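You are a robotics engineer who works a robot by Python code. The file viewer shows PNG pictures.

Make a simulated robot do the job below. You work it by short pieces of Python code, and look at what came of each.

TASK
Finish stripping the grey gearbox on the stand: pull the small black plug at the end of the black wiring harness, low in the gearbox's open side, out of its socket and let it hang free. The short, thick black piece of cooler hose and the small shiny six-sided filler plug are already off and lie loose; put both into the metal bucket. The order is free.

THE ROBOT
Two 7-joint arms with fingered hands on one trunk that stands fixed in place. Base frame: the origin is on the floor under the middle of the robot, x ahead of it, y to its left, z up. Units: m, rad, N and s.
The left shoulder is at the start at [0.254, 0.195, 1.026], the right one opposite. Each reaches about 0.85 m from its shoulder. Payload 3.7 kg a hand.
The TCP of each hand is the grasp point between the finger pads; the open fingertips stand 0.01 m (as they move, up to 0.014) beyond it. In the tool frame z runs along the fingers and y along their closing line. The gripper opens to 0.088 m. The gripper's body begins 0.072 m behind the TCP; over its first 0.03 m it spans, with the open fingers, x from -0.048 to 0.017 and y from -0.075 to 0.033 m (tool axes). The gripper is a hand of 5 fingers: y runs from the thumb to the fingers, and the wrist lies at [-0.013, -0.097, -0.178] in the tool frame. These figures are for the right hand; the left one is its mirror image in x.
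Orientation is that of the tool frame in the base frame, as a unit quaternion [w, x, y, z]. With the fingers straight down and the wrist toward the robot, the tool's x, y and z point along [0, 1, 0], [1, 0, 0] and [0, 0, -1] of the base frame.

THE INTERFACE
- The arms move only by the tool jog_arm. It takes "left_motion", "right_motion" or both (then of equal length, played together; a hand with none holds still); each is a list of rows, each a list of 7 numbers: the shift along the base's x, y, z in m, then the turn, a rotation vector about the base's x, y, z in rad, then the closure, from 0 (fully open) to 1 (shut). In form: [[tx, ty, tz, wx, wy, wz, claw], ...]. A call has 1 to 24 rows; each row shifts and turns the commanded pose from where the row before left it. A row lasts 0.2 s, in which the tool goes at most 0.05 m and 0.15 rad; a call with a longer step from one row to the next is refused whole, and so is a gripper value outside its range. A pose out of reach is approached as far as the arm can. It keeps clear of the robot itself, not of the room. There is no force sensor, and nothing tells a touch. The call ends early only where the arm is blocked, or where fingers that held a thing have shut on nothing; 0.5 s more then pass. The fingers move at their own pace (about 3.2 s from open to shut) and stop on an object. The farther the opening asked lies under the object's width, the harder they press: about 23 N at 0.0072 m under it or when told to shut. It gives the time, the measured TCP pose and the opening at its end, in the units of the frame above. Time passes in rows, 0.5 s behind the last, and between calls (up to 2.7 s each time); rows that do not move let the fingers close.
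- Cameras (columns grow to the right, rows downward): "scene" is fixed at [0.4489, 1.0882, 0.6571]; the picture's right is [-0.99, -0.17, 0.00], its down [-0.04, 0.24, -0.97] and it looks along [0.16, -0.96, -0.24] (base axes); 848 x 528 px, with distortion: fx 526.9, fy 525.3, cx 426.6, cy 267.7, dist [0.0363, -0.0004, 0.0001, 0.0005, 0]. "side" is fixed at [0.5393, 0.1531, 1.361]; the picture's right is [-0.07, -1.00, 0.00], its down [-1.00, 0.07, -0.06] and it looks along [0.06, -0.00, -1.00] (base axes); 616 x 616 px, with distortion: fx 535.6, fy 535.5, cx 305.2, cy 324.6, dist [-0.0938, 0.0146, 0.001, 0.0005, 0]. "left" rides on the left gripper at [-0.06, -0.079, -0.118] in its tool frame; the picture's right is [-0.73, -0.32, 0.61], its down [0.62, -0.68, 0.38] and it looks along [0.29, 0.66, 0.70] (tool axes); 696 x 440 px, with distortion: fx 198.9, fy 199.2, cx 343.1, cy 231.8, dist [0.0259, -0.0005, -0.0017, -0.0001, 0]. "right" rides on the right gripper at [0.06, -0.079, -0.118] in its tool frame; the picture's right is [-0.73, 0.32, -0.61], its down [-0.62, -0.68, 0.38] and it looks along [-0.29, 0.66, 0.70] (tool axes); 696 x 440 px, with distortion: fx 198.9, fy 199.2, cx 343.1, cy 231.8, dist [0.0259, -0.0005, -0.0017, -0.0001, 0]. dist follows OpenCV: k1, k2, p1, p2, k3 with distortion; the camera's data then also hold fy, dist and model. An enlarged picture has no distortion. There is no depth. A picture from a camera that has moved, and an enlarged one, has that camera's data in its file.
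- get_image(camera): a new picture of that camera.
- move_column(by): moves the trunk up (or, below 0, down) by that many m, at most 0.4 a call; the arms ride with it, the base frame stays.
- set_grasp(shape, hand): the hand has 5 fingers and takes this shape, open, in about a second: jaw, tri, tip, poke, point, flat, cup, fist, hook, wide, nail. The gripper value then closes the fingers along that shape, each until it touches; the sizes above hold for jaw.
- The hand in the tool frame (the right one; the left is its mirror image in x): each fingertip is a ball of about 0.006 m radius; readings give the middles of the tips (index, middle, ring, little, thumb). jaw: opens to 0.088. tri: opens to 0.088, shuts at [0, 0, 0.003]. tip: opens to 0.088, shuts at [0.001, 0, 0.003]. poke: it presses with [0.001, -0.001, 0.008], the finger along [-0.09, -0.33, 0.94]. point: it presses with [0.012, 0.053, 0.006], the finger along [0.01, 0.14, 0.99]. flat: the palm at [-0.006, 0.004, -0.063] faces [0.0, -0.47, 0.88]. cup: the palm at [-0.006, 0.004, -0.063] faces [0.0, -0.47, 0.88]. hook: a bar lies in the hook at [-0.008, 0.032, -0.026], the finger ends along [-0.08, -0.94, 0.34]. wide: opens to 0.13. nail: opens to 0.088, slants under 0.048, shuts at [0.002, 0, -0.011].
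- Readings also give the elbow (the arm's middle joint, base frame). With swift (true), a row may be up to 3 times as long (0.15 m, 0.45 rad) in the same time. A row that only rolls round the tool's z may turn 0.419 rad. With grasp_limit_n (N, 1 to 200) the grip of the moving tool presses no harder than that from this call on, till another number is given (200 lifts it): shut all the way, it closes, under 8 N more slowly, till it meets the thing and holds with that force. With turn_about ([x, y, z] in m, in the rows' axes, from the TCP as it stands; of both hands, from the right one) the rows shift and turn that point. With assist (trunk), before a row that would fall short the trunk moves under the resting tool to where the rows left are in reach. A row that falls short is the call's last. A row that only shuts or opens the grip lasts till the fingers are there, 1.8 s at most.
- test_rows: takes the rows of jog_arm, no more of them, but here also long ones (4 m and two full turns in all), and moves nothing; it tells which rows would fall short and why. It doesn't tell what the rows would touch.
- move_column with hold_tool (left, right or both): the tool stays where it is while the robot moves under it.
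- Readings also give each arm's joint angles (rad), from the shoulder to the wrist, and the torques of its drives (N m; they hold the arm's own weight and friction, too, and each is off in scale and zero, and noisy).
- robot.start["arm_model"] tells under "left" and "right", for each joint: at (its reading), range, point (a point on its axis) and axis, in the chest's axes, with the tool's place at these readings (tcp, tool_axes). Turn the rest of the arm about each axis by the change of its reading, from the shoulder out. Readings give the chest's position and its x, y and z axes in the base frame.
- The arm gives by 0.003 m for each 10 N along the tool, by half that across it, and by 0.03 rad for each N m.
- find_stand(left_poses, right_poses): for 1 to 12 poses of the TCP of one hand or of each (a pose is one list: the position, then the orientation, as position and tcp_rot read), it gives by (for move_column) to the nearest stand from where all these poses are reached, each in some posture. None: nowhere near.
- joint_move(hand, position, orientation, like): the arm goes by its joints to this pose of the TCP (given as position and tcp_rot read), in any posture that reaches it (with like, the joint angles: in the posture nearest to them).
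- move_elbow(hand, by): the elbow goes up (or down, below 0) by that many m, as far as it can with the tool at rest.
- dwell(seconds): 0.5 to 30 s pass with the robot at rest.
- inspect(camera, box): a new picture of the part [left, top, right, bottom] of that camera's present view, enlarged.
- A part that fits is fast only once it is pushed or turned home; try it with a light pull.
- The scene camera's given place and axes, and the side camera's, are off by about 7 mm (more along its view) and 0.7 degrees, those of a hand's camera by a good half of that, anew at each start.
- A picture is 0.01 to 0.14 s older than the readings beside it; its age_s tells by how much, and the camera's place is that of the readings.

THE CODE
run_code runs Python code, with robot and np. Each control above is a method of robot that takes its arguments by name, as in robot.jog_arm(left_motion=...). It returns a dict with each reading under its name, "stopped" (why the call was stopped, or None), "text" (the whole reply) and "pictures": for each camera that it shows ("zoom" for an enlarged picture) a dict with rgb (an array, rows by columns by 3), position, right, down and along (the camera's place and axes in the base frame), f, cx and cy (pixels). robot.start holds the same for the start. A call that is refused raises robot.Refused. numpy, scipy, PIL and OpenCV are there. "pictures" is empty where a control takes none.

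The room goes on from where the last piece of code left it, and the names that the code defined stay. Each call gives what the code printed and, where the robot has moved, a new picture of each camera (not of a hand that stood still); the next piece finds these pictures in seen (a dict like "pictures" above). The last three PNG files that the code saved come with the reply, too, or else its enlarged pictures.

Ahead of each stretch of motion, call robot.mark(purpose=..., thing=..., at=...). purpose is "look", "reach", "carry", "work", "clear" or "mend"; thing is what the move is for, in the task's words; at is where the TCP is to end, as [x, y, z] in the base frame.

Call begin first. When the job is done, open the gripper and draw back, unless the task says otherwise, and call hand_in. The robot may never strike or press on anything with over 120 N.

Request:
begin()

```text
The code runs in /workdir/runs/start0.
t: 0.0
left_position: [0.4661, 0.3585, 0.6632]
left_tcp_rot: [0.0, 0.707, 0.707, 0.0]
left_width: 0.0877
left_shape: jaw
left_fingertips: [[-0.005, 0.0493, 0.0019], [0.0093, 0.0501, 0.0032], [0.0234, 0.0502, -0.0007], [0.0355, 0.0485, -0.0164], [0.0004, -0.0498, 0.0011]]
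left_joint angles: [-0.243, 0.75, 0.536, 2.429, 0.625, -0.887, 0.36]
left_joint torques: [-3.1, 7.79, 4.75, 3.34, -0.17, 0.5, -0.02]
left_elbow: [0.0708, 0.4345, 0.8816]
right_position: [0.5874, -0.1093, 0.7676]
right_tcp_rot: [0.0, 0.707, 0.708, 0.0]
right_width: 0.0876
right_shape: jaw
right_fingertips: [[0.0052, 0.0494, 0.002], [-0.0094, 0.0501, 0.0024], [-0.0231, 0.0505, 0.0003], [-0.0361, 0.0482, -0.0166], [-0.0003, -0.0506, 0.0009]]
right_joint angles: [1.463, 0.756, -0.983, 2.499, -2.698, 1.827, -1.909]
right_joint torques: [10.1, 3.2, 4.52, 2.84, -0.53, -0.18, 0.03]
right_elbow: [0.4304, -0.4046, 0.8357]
trunk travel left (down, up): [-0.057, 0.358]
chest position: [0.2399, -0.0002, 1.0396]
chest axes: [[0.7143, 0.0, -0.6998], [0.0, 1.0, 0.0], [0.6998, 0.0, 0.7143]]
at 0 s; pictures: scene, right, left, side
```

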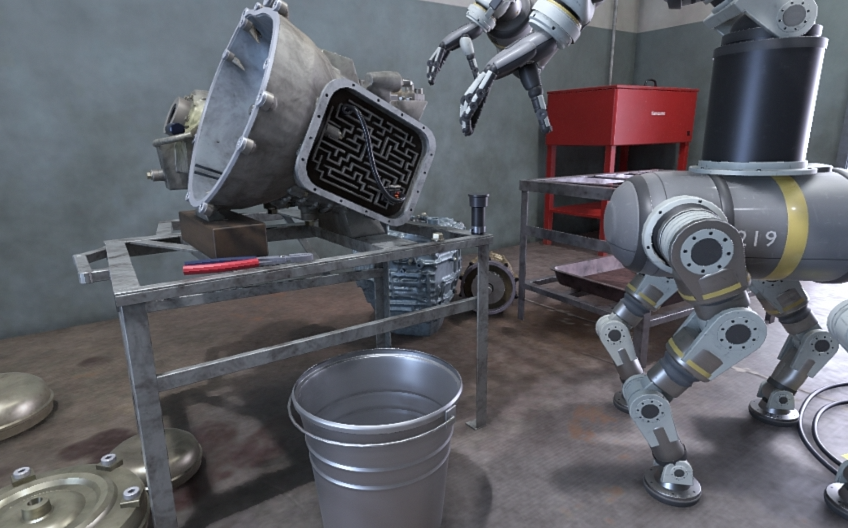

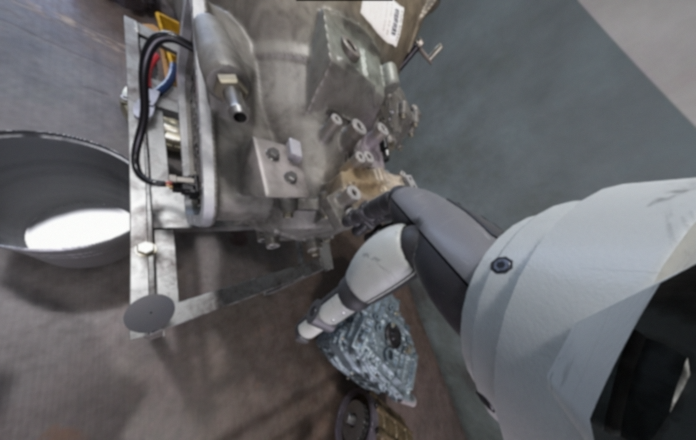

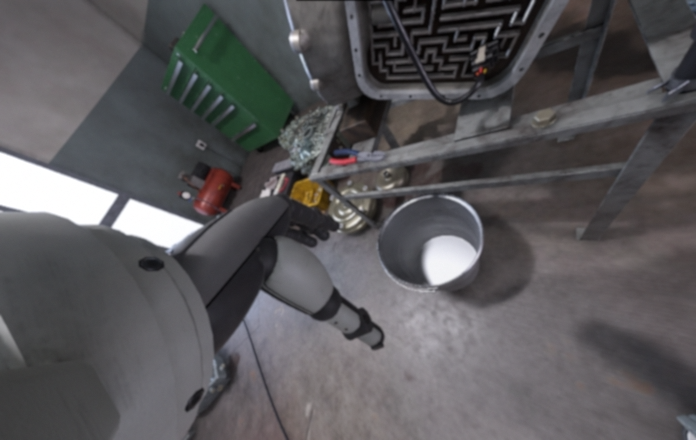

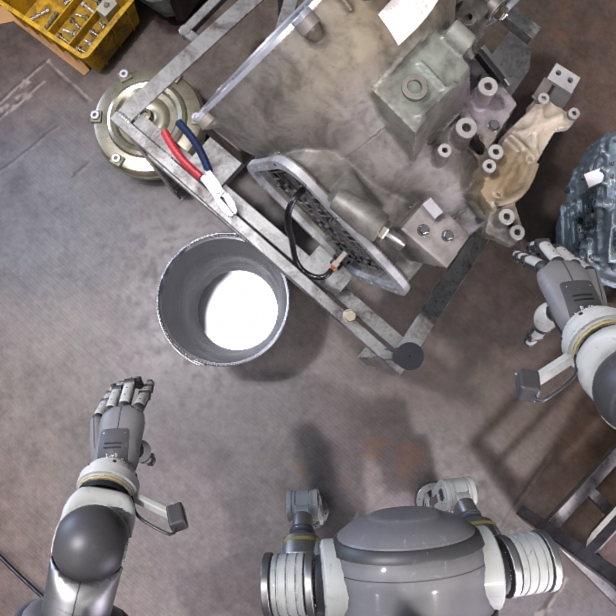

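```python
import json
print(robot.start.keys())
print(robot.start['text'])
print(robot.start['arm_model'])
for k,p in robot.start['pictures'].items():
    print(k,{a:(b if a!='rgb' else b.shape) for a,b in p.items()})
z1=robot.inspect(camera='scene',box=[340,140,500,260])
z2=robot.inspect(camera='side',box=[270,220,440,390])
z3=robot.inspect(camera='left',box=[420,20,580,140])
```

```text
dict_keys(['stopped', 'text', 't', 'left_position', 'left_tcp_rot', 'left_width', 'left_shape', 'left_fingertips', 'left_joint angles', 'left_joint torques', 'left_elbow', 'right_position', 'right_tcp_rot', 'right_width', 'right_shape', 'right_fingertips', 'right_joint angles', 'right_joint torques', 'right_elbow', 'trunk travel left (down, up)', 'chest position', 'chest axes', 'pictures', 'arm_model'])
t: 0.0
left_position: [0.4661, 0.3585, 0.6632]
left_tcp_rot: [0.0, 0.707, 0.707, 0.0]
left_width: 0.0877
left_shape: jaw
left_fingertips: [[-0.005, 0.0493, 0.0019], [0.0093, 0.0501, 0.0032], [0.0234, 0.0502, -0.0007], [0.0355, 0.0485, -0.0164], [0.0004, -0.0498, 0.0011]]
left_joint angles: [-0.243, 0.75, 0.536, 2.429, 0.625, -0.887, 0.36]
left_joint torques: [-3.1, 7.79, 4.75, 3.34, -0.17, 0.5, -0.02]
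left_elbow: [0.0708, 0.4345, 0.8816]
right_position: [0.5874, -0.1093, 0.7676]
right_tcp_rot: [0.0, 0.707, 0.708, 0.0]
right_width: 0.0876
right_shape: jaw
right_fingertips: [[0.0052, 0.0494, 0.002], [-0.0094, 0.0501, 0.0024], [-0.0231, 0.0505, 0.0003], [-0.0361, 0.0482, -0.0166], [-0.0003, -0.0506, 0.0009]]
right_joint angles: [1.463, 0.756, -0.983, 2.499, -2.698, 1.827, -1.909]
right_joint torques: [10.1, 3.2, 4.52, 2.84, -0.53, -0.18, 0.03]
right_elbow: [0.4304, -0.4046, 0.8357]
trunk travel left (down, up): [-0.057, 0.358]
chest position: [0.2399, -0.0002, 1.0396]
chest axes: [[0.7143, 0.0, -0.6998], [0.0, 1.0, 0.0], [0.6998, 0.0, 0.7143]]
{'left': {'at': [-0.24278, 0.75136, 0.53547, 2.42915, 0.62535, -0.88663, 0.35989], 'range': [[-1.15192, 2.96706], [-0.40143, 2.56563], [-2.56563, 2.56563], [0.03491, 2.51327], [-2.86234, 2.86234], [-2.00713, 2.00713], [-3.00197, 3.00197]], 'point': [[0.02, 0.125, 0.0], [0.02, 0.195, 0.0], [0.0025, 0.2631, -0.0708], [-0.0109, 0.4334, -0.2321], [0.0786, 0.4284, -0.1818], [0.2318, 0.3714, -0.0518], [0.2862, 0.3714, -0.06]], 'axis': [[0.0, -1.0, 0.0], [0.9707, 0.0, -0.2403], [0.1756, -0.6826, 0.7094], [0.3542, -0.6285, -0.6925], [-0.7333, 0.2728, -0.6227], [-0.0526, -0.936, -0.3482], [-0.9888, 0.0, 0.1494]], 'slides': [False, False, False, False, False, False, False], 'tcp': [0.4254, 0.3588, -0.111], 'tool_axes': [[0.0, 1.0, 0.0], [0.7143, 0.0001, 0.6998], [0.6998, 0.0, -0.7143]]}, 'right': {'at': [1.46328, 0.75573, -0.98332, 2.49896, -2.6981, 1.82806, -1.90991], 'range': [[-1.15192, 2.96706], [-0.40143, 2.56563], [-2.56563, 2.56563], [0.03491, 2.51327], [-2.86234, 2.86234], [-2.00713, 2.00713], [-3.00197, 3.00197]], 'point': [[0.02, -0.125, 0.0], [0.02, -0.195, 0.0], [0.0922, -0.2635, -0.0078], [0.2796, -0.4051, -0.0113], [0.2877, -0.3132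, 0.0341], [0.2452, -0.1227, 0.1084], [0.2996, -0.1227, 0.1002]], 'axis': [[0.0, -1.0, 0.0], [-0.1074, 0.0, -0.9942], [0.7235, -0.6859, -0.0781], [-0.2886, -0.4034, 0.8683], [-0.2034, 0.9121, 0.3561], [-0.1407, 0.3327, -0.9325], [0.9888, -0.0002, -0.1493]], 'slides': [False, False, False, False, False, False, False], 'tcp': [0.4389, -0.1101, 0.0492], 'tool_axes': [[0.0002, 1.0, 0.0], [0.7143, -0.0001, 0.6998], [0.6998, -0.0001, -0.7143]]}}
scene {'position': array([0.4489, 1.0882, 0.6571]), 'right': array([-0.9863, -0.165 ,  0.    ]), 'down': array([-0.0395,  0.2363, -0.9709]), 'along': array([ 0.1602, -0.9576, -0.2396]), 'f': 526.9, 'cx': 426.6, 'cy': 267.7, 'fy': 525.3, 'dist': array([ 0.0363, -0.0004,  0.0001,  0.0005,  0.    ]), 'model': 'radial', 'age_s': 0.04, 'rgb': (528, 848, 3)}
right {'position': array([ 0.5087, -0.0499,  0.8852]), 'right': array([ 0.3224, -0.7265,  0.6068]), 'down': array([-0.6822, -0.6228, -0.383 ]), 'along': array([ 0.6562, -0.2905, -0.6965]), 'f': 198.9, 'cx': 343.1, 'cy': 231.8, 'fy': 199.2, 'dist': array([ 0.0259, -0.0005, -0.0017, -0.0001,  0.    ]), 'model': 'radial', 'age_s': 0.035, 'rgb': (440, 696, 3)}
left {'position': array([0.3869, 0.2996, 0.781 ]), 'right': array([-0.3218, -0.7252, -0.6087]), 'down': array([-0.6816,  0.6237, -0.3827]), 'along': array([ 0.6572,  0.2917, -0.695 ]), 'f': 198.9, 'cx': 343.1, 'cy': 231.8, 'fy': 199.2, 'dist': array([ 0.0259, -0.0005, -0.0017, -0.0001,  0.    ]), 'model': 'radial', 'age_s': 0.054, 'rgb': (440, 696, 3)}
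side {'position': array([0.5393, 0.1531, 1.361 ]), 'right': array([-0.0706, -0.9975,  0.    ]), 'down': array([-0.9957,  0.0705, -0.0604]), 'along': array([ 0.0602, -0.0043, -0.9982]), 'f': 535.6, 'cx': 305.2, 'cy': 324.6, 'fy': 535.5, 'dist': array([-0.0938,  0.0146,  0.001 ,  0.0005,  0.    ]), 'model': 'radial', 'age_s': 0.033, 'rgb': (616, 616, 3)}
at 0 s; pictures: 002_zoom.png, 003_zoom.png, 004_zoom.png
```

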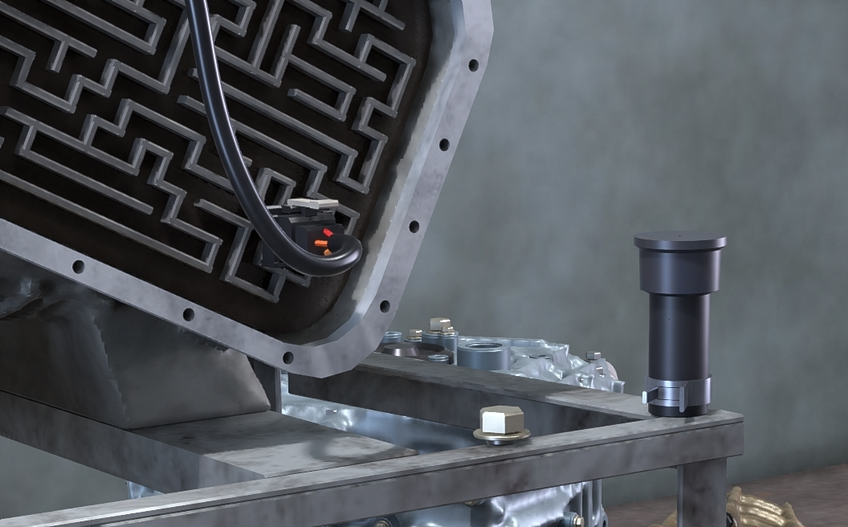

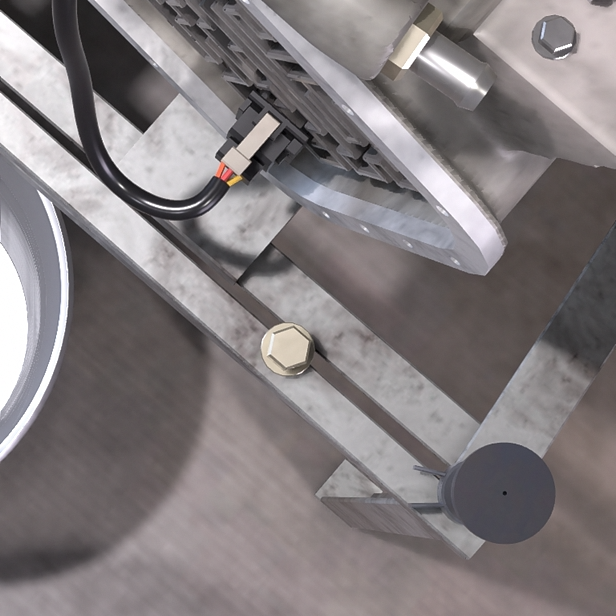

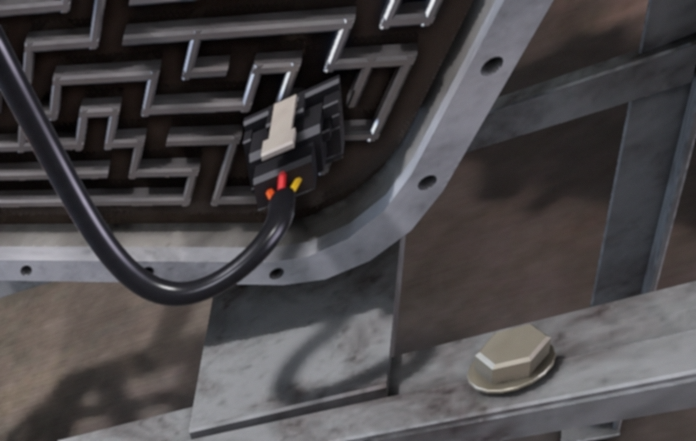

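```python
from PIL import Image
import cv2
Z={}
def zoom(name,cam,box):
    r=robot.inspect(camera=cam,box=box); p=r['pictures']['zoom']; Z[name]=p
    Image.fromarray(p['rgb']).save(name+'.png')
    print(name,{a:(b if a!='rgb' else b.shape) for a,b in p.items()})
    return p
zoom('sc_plug','scene',[375,167,425,205])
zoom('si_plug','side',[315,238,365,288])
zoom('le_plug','left',[455,32,515,92])
```

```text
sc_plug {'position': array([0.4489, 1.0882, 0.6571]), 'right': array([-0.9863, -0.165 ,  0.    ]), 'down': array([-0.0395,  0.2363, -0.9709]), 'along': array([ 0.1602, -0.9576, -0.2396]), 'f': 7302.1, 'cx': 792.6, 'cy': 1397.9, 'age_s': 0.04, 'rgb': (527, 848, 3)}
si_plug {'position': array([0.5393, 0.1531, 1.361 ]), 'right': array([-0.0706, -0.9975,  0.    ]), 'down': array([-0.9957,  0.0705, -0.0604]), 'along': array([ 0.0602, -0.0043, -0.9982]), 'f': 6560.6, 'cx': -119.4, 'cy': 1065.0, 'age_s': 0.033, 'rgb': (616, 616, 3)}
le_plug {'position': array([0.3869, 0.2996, 0.781 ]), 'right': array([-0.3218, -0.7252, -0.6087]), 'down': array([-0.6816,  0.6237, -0.3827]), 'along': array([ 0.6572,  0.2917, -0.695 ]), 'f': 1524.7, 'cx': -705.9, 'cy': 1475.1, 'age_s': 0.054, 'rgb': (441, 696, 3)}
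at 0 s; pictures: sc_plug.png, si_plug.png, le_plug.png
```

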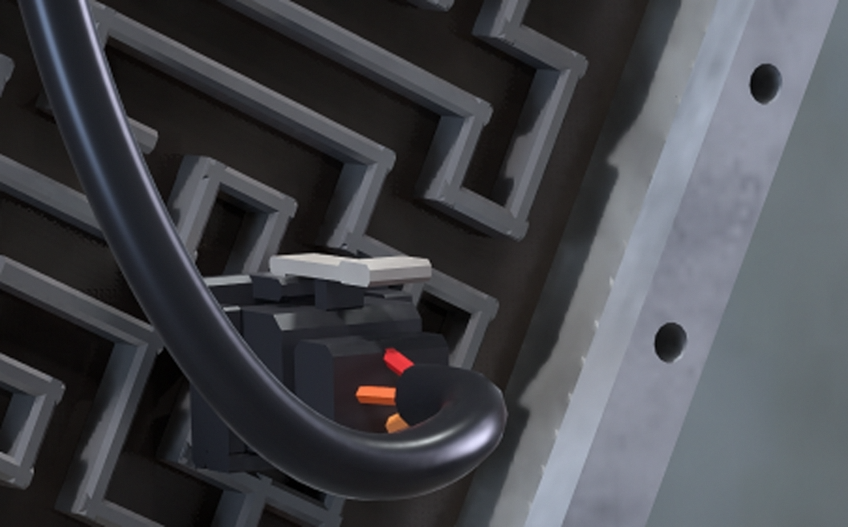

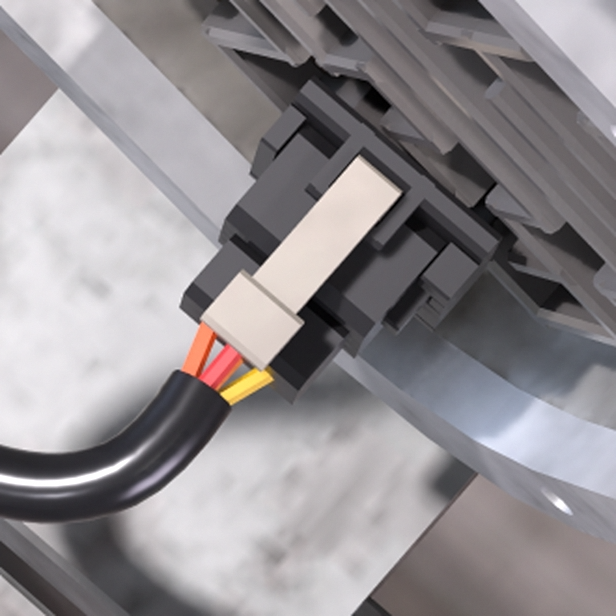

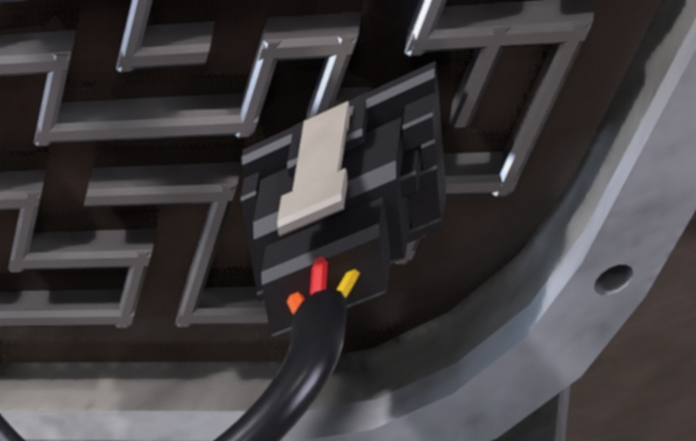

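```python
zoom('ri_plug','right',[150,160,220,210])
zoom('ri_all','right',[100,140,240,350])
zoom('sc_gb','scene',[280,70,460,250])
```

```text
ri_plug {'position': array([ 0.5087, -0.0499,  0.8852]), 'right': array([ 0.3224, -0.7265,  0.6068]), 'down': array([-0.6822, -0.6228, -0.383 ]), 'along': array([ 0.6562, -0.2905, -0.6965]), 'f': 1768.0, 'cx': 1726.0, 'cy': 627.0, 'age_s': 0.035, 'rgb': (441, 696, 3)}
ri_all {'position': array([ 0.5087, -0.0499,  0.8852]), 'right': array([ 0.3224, -0.7265,  0.6068]), 'down': array([-0.6822, -0.6228, -0.383 ]), 'along': array([ 0.6562, -0.2905, -0.6965]), 'f': 423.6, 'cx': 706.2, 'cy': 192.1, 'age_s': 0.035, 'rgb': (441, 696, 3)}
sc_gb {'position': array([0.4489, 1.0882, 0.6571]), 'right': array([-0.9863, -0.165 ,  0.    ]), 'down': array([-0.0395,  0.2363, -0.9709]), 'along': array([ 0.1602, -0.9576, -0.2396]), 'f': 1545.6, 'cx': 589.5, 'cy': 578.6, 'age_s': 0.04, 'rgb': (527, 848, 3)}
at 0 s; pictures: ri_plug.png, ri_all.png, sc_gb.png
```

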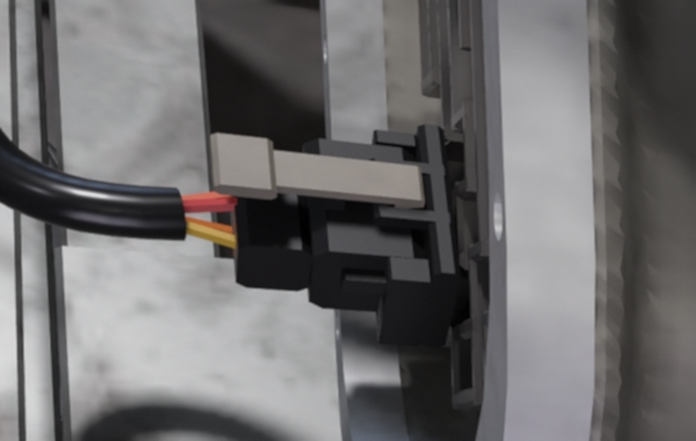

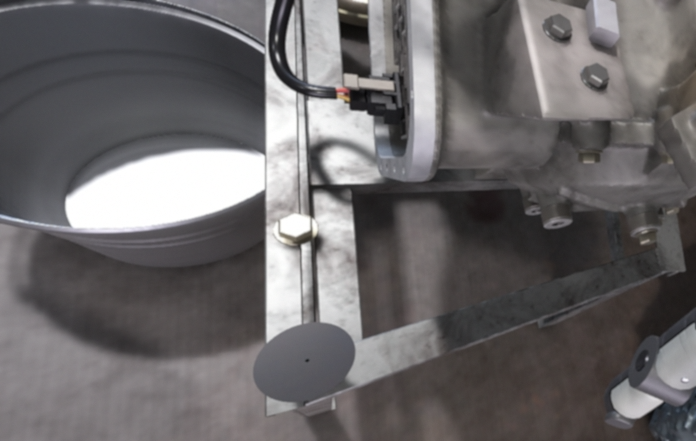

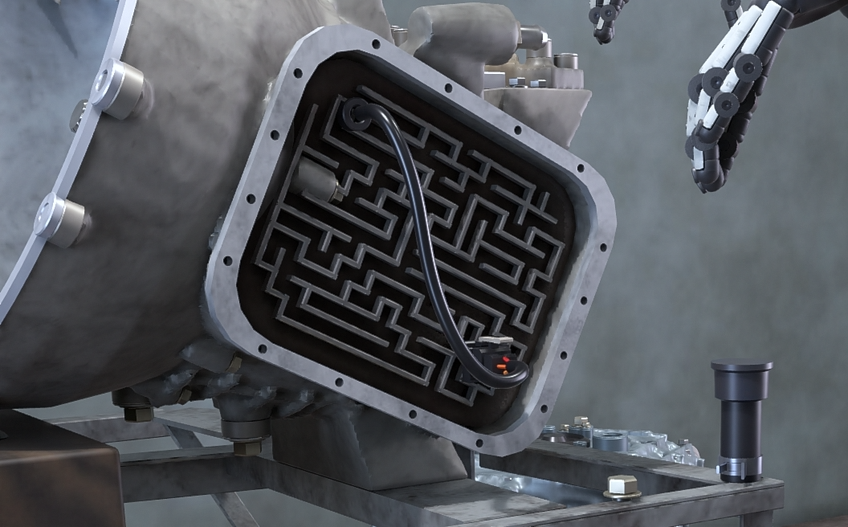

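```python
from scipy.spatial.transform import Rotation as Rot
from scipy.optimize import least_squares
np.set_printoptions(precision=4,suppress=True,linewidth=150)
def camR(p): return np.array([p['right'],p['down'],p['along']]).T
def ray(p,uv):
    f=p['f']; fy=p.get('fy',f)
    if 'dist' in p and p['dist'] is not None:
        K=np.array([[f,0,p['cx']],[0,fy,p['cy']],[0,0,1.]])
        x,y=cv2.undistortPointsIter(np.array([[uv]],float),K,np.array(p['dist'],float),None,None,(3,50,1e-9))[0,0] if hasattr(cv2,'undistortPointsIter') else cv2.undistortPoints(np.array([[uv]],float),K,np.array(p['dist'],float))[0,0]
    else: x,y=(uv[0]-p['cx'])/f,(uv[1]-p['cy'])/fy
    d=camR(p)@np.array([x,y,1.]); return np.array(p['position'],float),d/np.linalg.norm(d)
def proj(p,X):
    X=np.atleast_2d(X); c=np.linalg.solve(camR(p),(X-np.array(p['position'])).T).T
    x=c[:,0]/c[:,2]; y=c[:,1]/c[:,2]
    if 'dist' in p and p['dist'] is not None:
        k1,k2,p1,p2,k3=p['dist']; r2=x*x+y*y; g=1+k1*r2+k2*r2**2+k3*r2**3
        x,y=x*g+2*p1*x*y+p2*(r2+2*x*x), y*g+p1*(r2+2*y*y)+2*p2*x*y
    return np.squeeze(np.c_[p['f']*x+p['cx'],p.get('fy',p['f'])*y+p['cy']])
def tri(obs,verbose=True):
    A=np.zeros((3,3));b=np.zeros(3);rs=[]
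    for p,uv in obs:
        if isinstance(p,str): p=Z[p]
        o,d=ray(p,uv); M=np.eye(3)-np.outer(d,d); A+=M;b+=M@o; rs.append((o,M))
    X=np.linalg.solve(A,b)
    if verbose: print(X,'res mm',[round(1000*np.linalg.norm(M@(X-o)),1) for o,M in rs])
    return X
def onz(p,uv,z):
    if isinstance(p,str): p=Z[p]
    o,d=ray(p,uv); return o+d*(z-o[2])/d[2]
tri([('si_plug',(360,155)),('le_plug',(303,121)),('ri_plug',(421,167)),('sc_plug',(273,257))])
tri([('si_plug',(402,192)),('le_plug',(349,101)),('ri_plug',(423,202))])
tri([('si_plug',(202,319)),('le_plug',(279,224)),('ri_plug',(211,133)),('sc_plug',(367,261))])
tri([('si_plug',(258,368)),('le_plug',(341,197)),('ri_plug',(215,186)),('sc_plug',(429,259))])
def zq(name,cam,box):
    r=robot.inspect(camera=cam,box=[int(round(b)) for b in box]); p=r['pictures']['zoom']; Z[name]=p; return p
def mosaic(names,fn,cols=2):
    ims=[Z[n]['rgb'] if isinstance(n,str) else n for n in names]
    h=max(i.shape[0] for i in ims); w=max(i.shape[1] for i in ims)
    rows=(len(ims)+cols-1)//cols
    M=np.zeros((h*rows,w*cols,3),np.uint8)
    for k,i in enumerate(ims): M[(k//cols)*h:(k//cols)*h+i.shape[0],(k%cols)*w:(k%cols)*w+i.shape[1]]=i
    Image.fromarray(M).save(fn)
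zoom('sc_fp','scene',[415,222,465,252])
zoom('si_fp','side',[325,292,373,340])
zoom('ri_fp','right',[120,230,176,266])
```

```text
[0.6933 0.0806 0.5627] res mm [np.float64(2.9), np.float64(3.8), np.float64(4.4), np.float64(4.6)]
[0.6917 0.0755 0.5558] res mm [np.float64(2.0), np.float64(1.0), np.float64(1.7)]
[0.6745 0.1015 0.5639] res mm [np.float64(2.8), np.float64(3.9), np.float64(4.4), np.float64(4.8)]
[0.6676 0.0947 0.5637] res mm [np.float64(3.4), np.float64(3.7), np.float64(4.7), np.float64(4.8)]
sc_fp {'position': array([0.4489, 1.0882, 0.6571]), 'right': array([-0.9863, -0.165 ,  0.    ]), 'down': array([-0.0395,  0.2363, -0.9709]), 'along': array([ 0.1602, -0.9576, -0.2396]), 'f': 8335.1, 'cx': 211.9, 'cy': 750.3, 'age_s': 0.04, 'rgb': (527, 848, 3)}
si_fp {'position': array([0.5393, 0.1531, 1.361 ]), 'right': array([-0.0706, -0.9975,  0.    ]), 'down': array([-0.9957,  0.0705, -0.0604]), 'along': array([ 0.0602, -0.0043, -0.9982]), 'f': 6859.9, 'cx': -254.2, 'cy': 417.9, 'age_s': 0.033, 'rgb': (616, 616, 3)}
ri_fp {'position': array([ 0.5087, -0.0499,  0.8852]), 'right': array([ 0.3224, -0.7265,  0.6068]), 'down': array([-0.6822, -0.6228, -0.383 ]), 'along': array([ 0.6562, -0.2905, -0.6965]), 'f': 2478.5, 'cx': 2720.4, 'cy': 19.0, 'age_s': 0.035, 'rgb': (441, 696, 3)}
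at 0 s; pictures: sc_fp.png, si_fp.png, ri_fp.png
```

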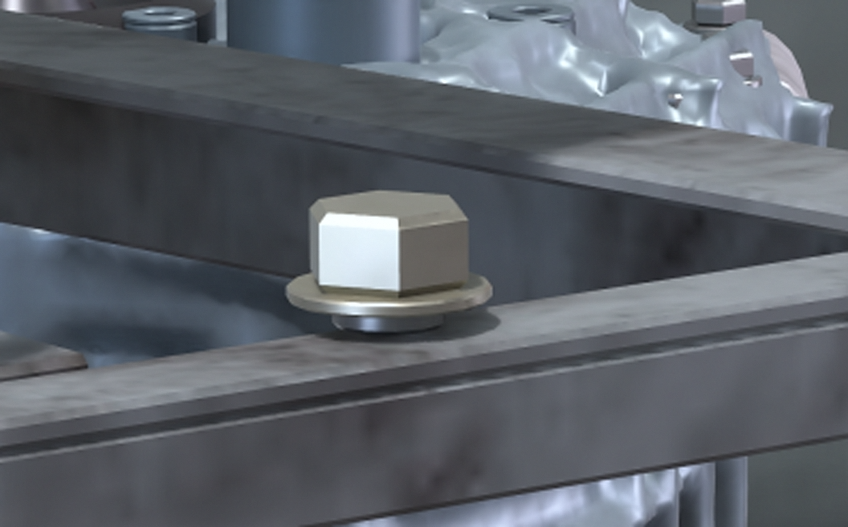

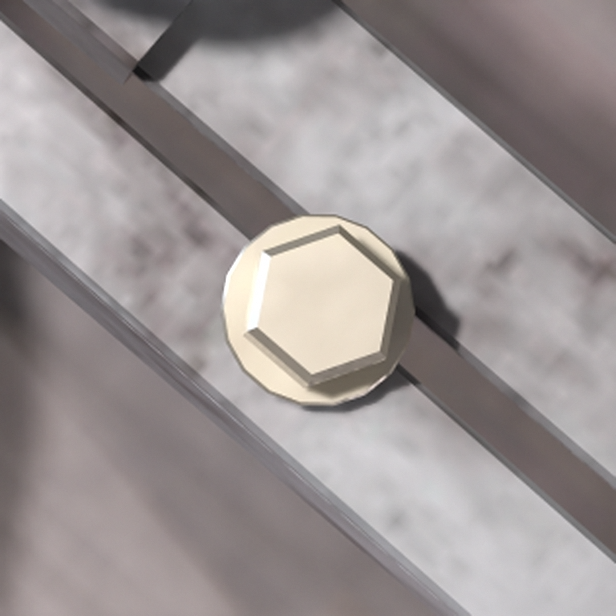

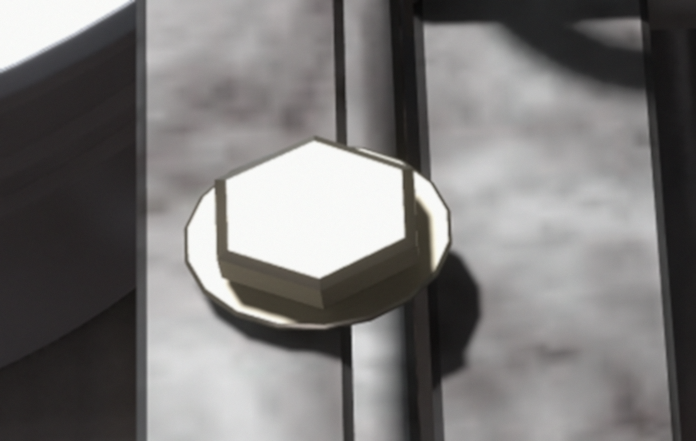

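```python
zoom('sc_h','scene',[440,188,520,240])
zoom('si_h','side',[378,330,434,386])
zoom('ri_h','right',[105,285,195,345])
```

```text
sc_h {'position': array([0.4489, 1.0882, 0.6571]), 'right': array([-0.9863, -0.165 ,  0.    ]), 'down': array([-0.0395,  0.2363, -0.9709]), 'along': array([ 0.1602, -0.9576, -0.2396]), 'f': 5331.3, 'cx': -115.7, 'cy': 807.8, 'age_s': 0.04, 'rgb': (527, 848, 3)}
si_h {'position': array([0.5393, 0.1531, 1.361 ]), 'right': array([-0.0706, -0.9975,  0.    ]), 'down': array([-0.9957,  0.0705, -0.0604]), 'along': array([ 0.0602, -0.0043, -0.9982]), 'f': 5819.8, 'cx': -792.0, 'cy': -56.7, 'age_s': 0.033, 'rgb': (616, 616, 3)}
ri_h {'position': array([ 0.5087, -0.0499,  0.8852]), 'right': array([ 0.3224, -0.7265,  0.6068]), 'down': array([-0.6822, -0.6228, -0.383 ]), 'along': array([ 0.6562, -0.2905, -0.6965]), 'f': 1476.9, 'cx': 1741.3, 'cy': -385.0, 'age_s': 0.035, 'rgb': (441, 696, 3)}
at 0 s; pictures: sc_h.png, si_h.png, ri_h.png
```

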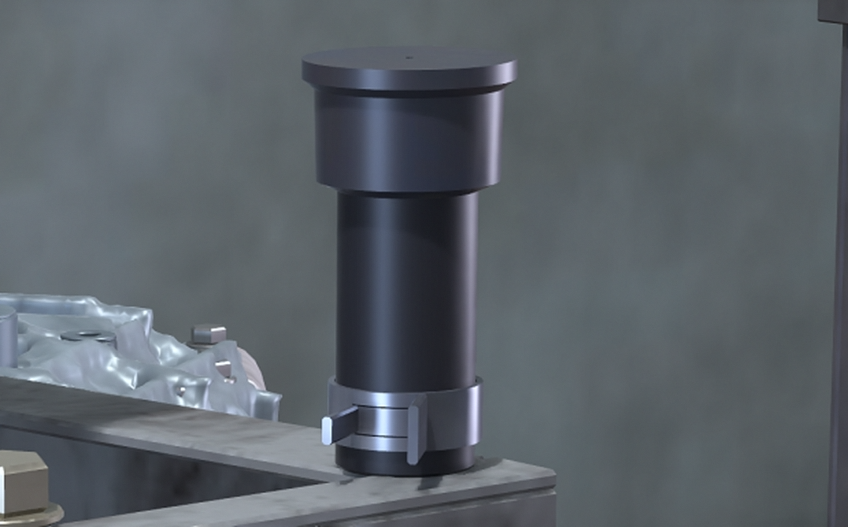

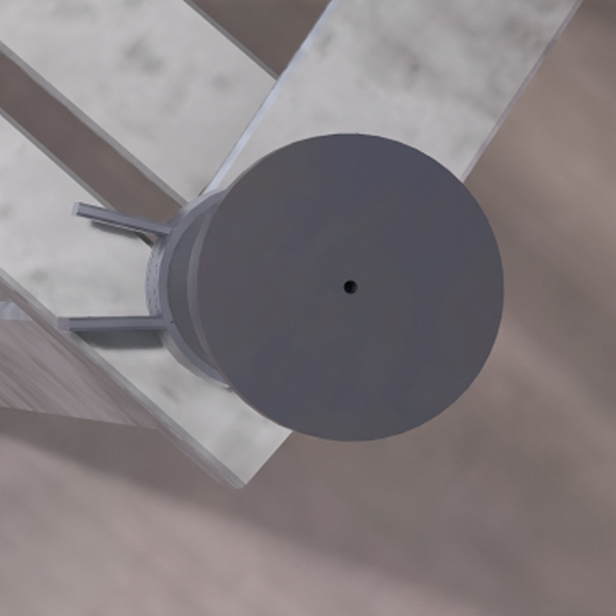

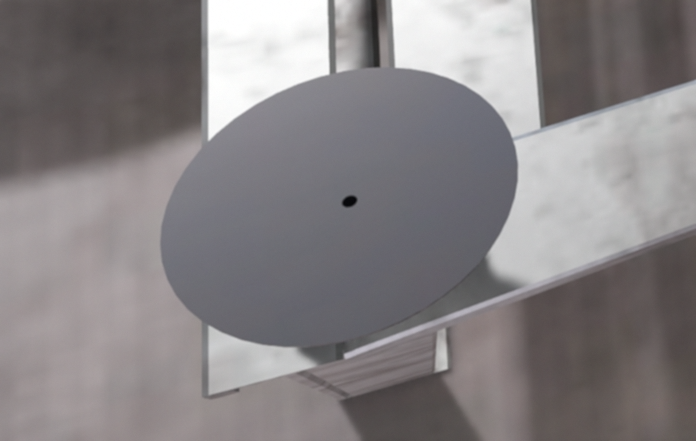

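```python
zoom('le_fp','left',[516,100,572,136])
zoom('sc_lh','scene',[410,0,620,145])
zoom('si_lh','side',[50,365,210,545])
```

```text
le_fp {'position': array([0.3869, 0.2996, 0.781 ]), 'right': array([-0.3218, -0.7252, -0.6087]), 'down': array([-0.6816,  0.6237, -0.3827]), 'along': array([ 0.6572,  0.2917, -0.695 ]), 'f': 2456.0, 'cx': -2050.4, 'cy': 1572.8, 'age_s': 0.054, 'rgb': (441, 696, 3)}
sc_lh {'position': array([0.4489, 1.0882, 0.6571]), 'right': array([-0.9863, -0.165 ,  0.    ]), 'down': array([-0.0395,  0.2363, -0.9709]), 'along': array([ 0.1602, -0.9576, -0.2396]), 'f': 1929.6, 'cx': 102.7, 'cy': 974.4, 'age_s': 0.04, 'rgb': (527, 848, 3)}
si_lh {'position': array([0.5393, 0.1531, 1.361 ]), 'right': array([-0.0706, -0.9975,  0.    ]), 'down': array([-0.9957,  0.0705, -0.0604]), 'along': array([ 0.0602, -0.0043, -0.9982]), 'f': 1753.3, 'cx': 898.3, 'cy': -132.7, 'age_s': 0.033, 'rgb': (616, 616, 3)}
at 0 s; pictures: le_fp.png, sc_lh.png, si_lh.png
```

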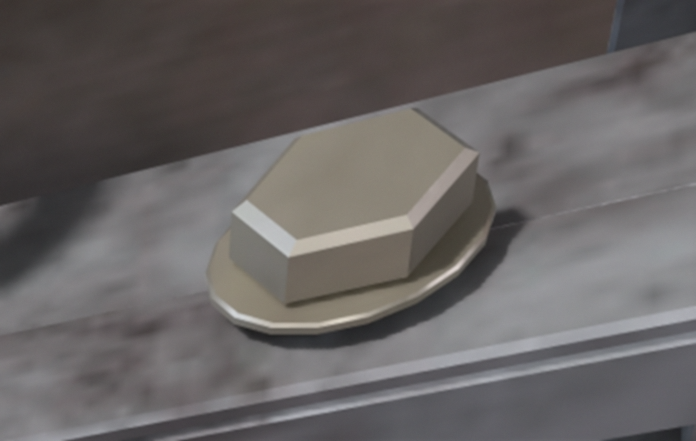

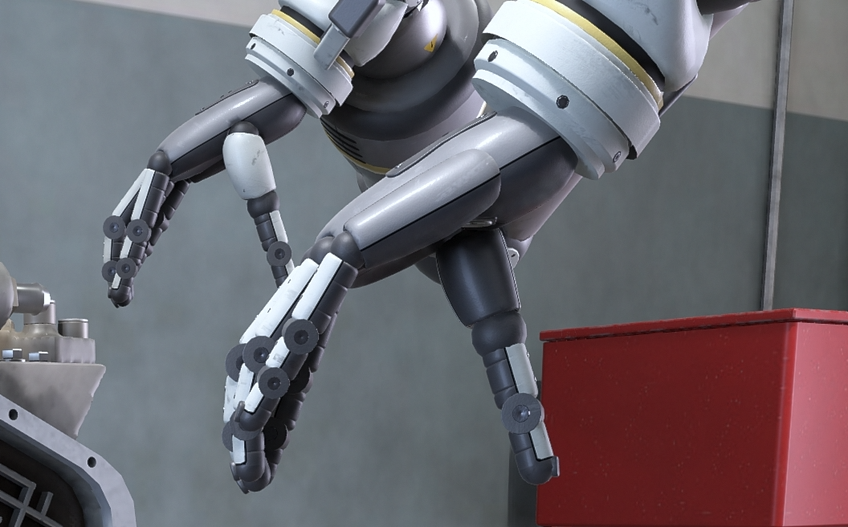

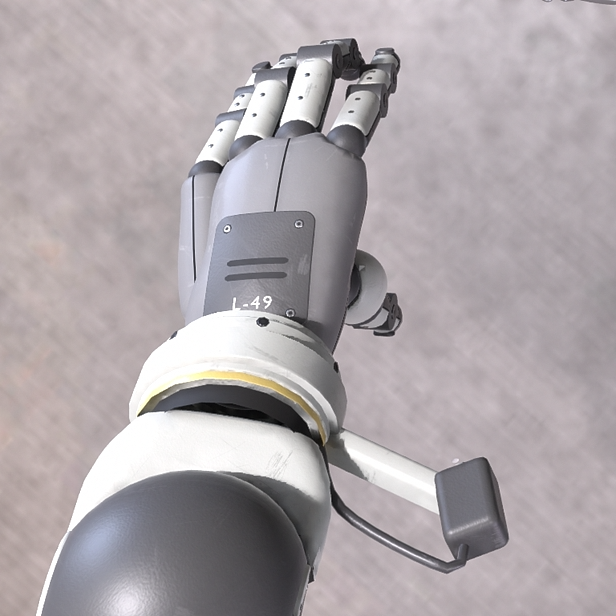

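```python
S=robot.start; P0=S['pictures']
def q2R(q): return Rot.from_quat([q[1],q[2],q[3],q[0]]).as_matrix()
def R2q(R):
    q=Rot.from_matrix(R).as_quat(); return [float(q[3]),float(q[0]),float(q[1]),float(q[2])]
def tips(r,h): return np.array(r[h+'_position'])+np.array(r[h+'_fingertips'])@q2R(r[h+'_tcp_rot']).T
def zat(name,cam,X,half,pics=None):
    p=(pics or P0)[cam]; uv=proj(p,X); H,W=p['rgb'].shape[:2]
    hx=half*W/H
    b=[max(0,uv[0]-hx),max(0,uv[1]-half),min(W,uv[0]+hx),min(H,uv[1]+half)]
    return zq(name,cam,b)
def overlay(p,pts,rad=0.006,col=(0,255,0)):
    im=p['rgb'].copy()
    for X in np.atleast_2d(pts):
        uv=proj(p,X); d=(X-p['position'])@p['along']
        cv2.circle(im,(int(round(uv[0])),int(round(uv[1]))),max(1,int(rad*p['f']/d)),col,1,cv2.LINE_AA)
        cv2.circle(im,(int(round(uv[0])),int(round(uv[1]))),2,col,-1)
    return im
for cam in ['scene','side','hand']:
    ims=[]
    for h in ['left','right']:
        T=tips(S,h); c=h if cam=='hand' else cam
        for k in [4,0]:
            p=zat(f'{cam}_{h}_{k}',c,T[k],22 if cam!='hand' else 30); ims.append(overlay(p,T)); print(cam,h,k,proj(p,T[k]))
    mosaic(ims,cam+'_tips.png')
```

```text
scene left 4 [421.1199 258.2651]
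scene left 0 [427.8279 257.6627]
scene right 4 [422.6392 262.093 ]
scene right 0 [422.9591 263.077 ]
side left 4 [303.1823 305.8818]
side left 0 [310.1851 303.4773]
side right 4 [300.163  311.0448]
side right 0 [302.4044 314.383 ]
hand left 4 [348.0856 219.1691]
hand left 0 [350.6541 219.5173]
hand right 4 [345.8522 222.874 ]
hand right 0 [350.8236 221.6499]
at 0 s; pictures: scene_tips.png, side_tips.png, hand_tips.png
```

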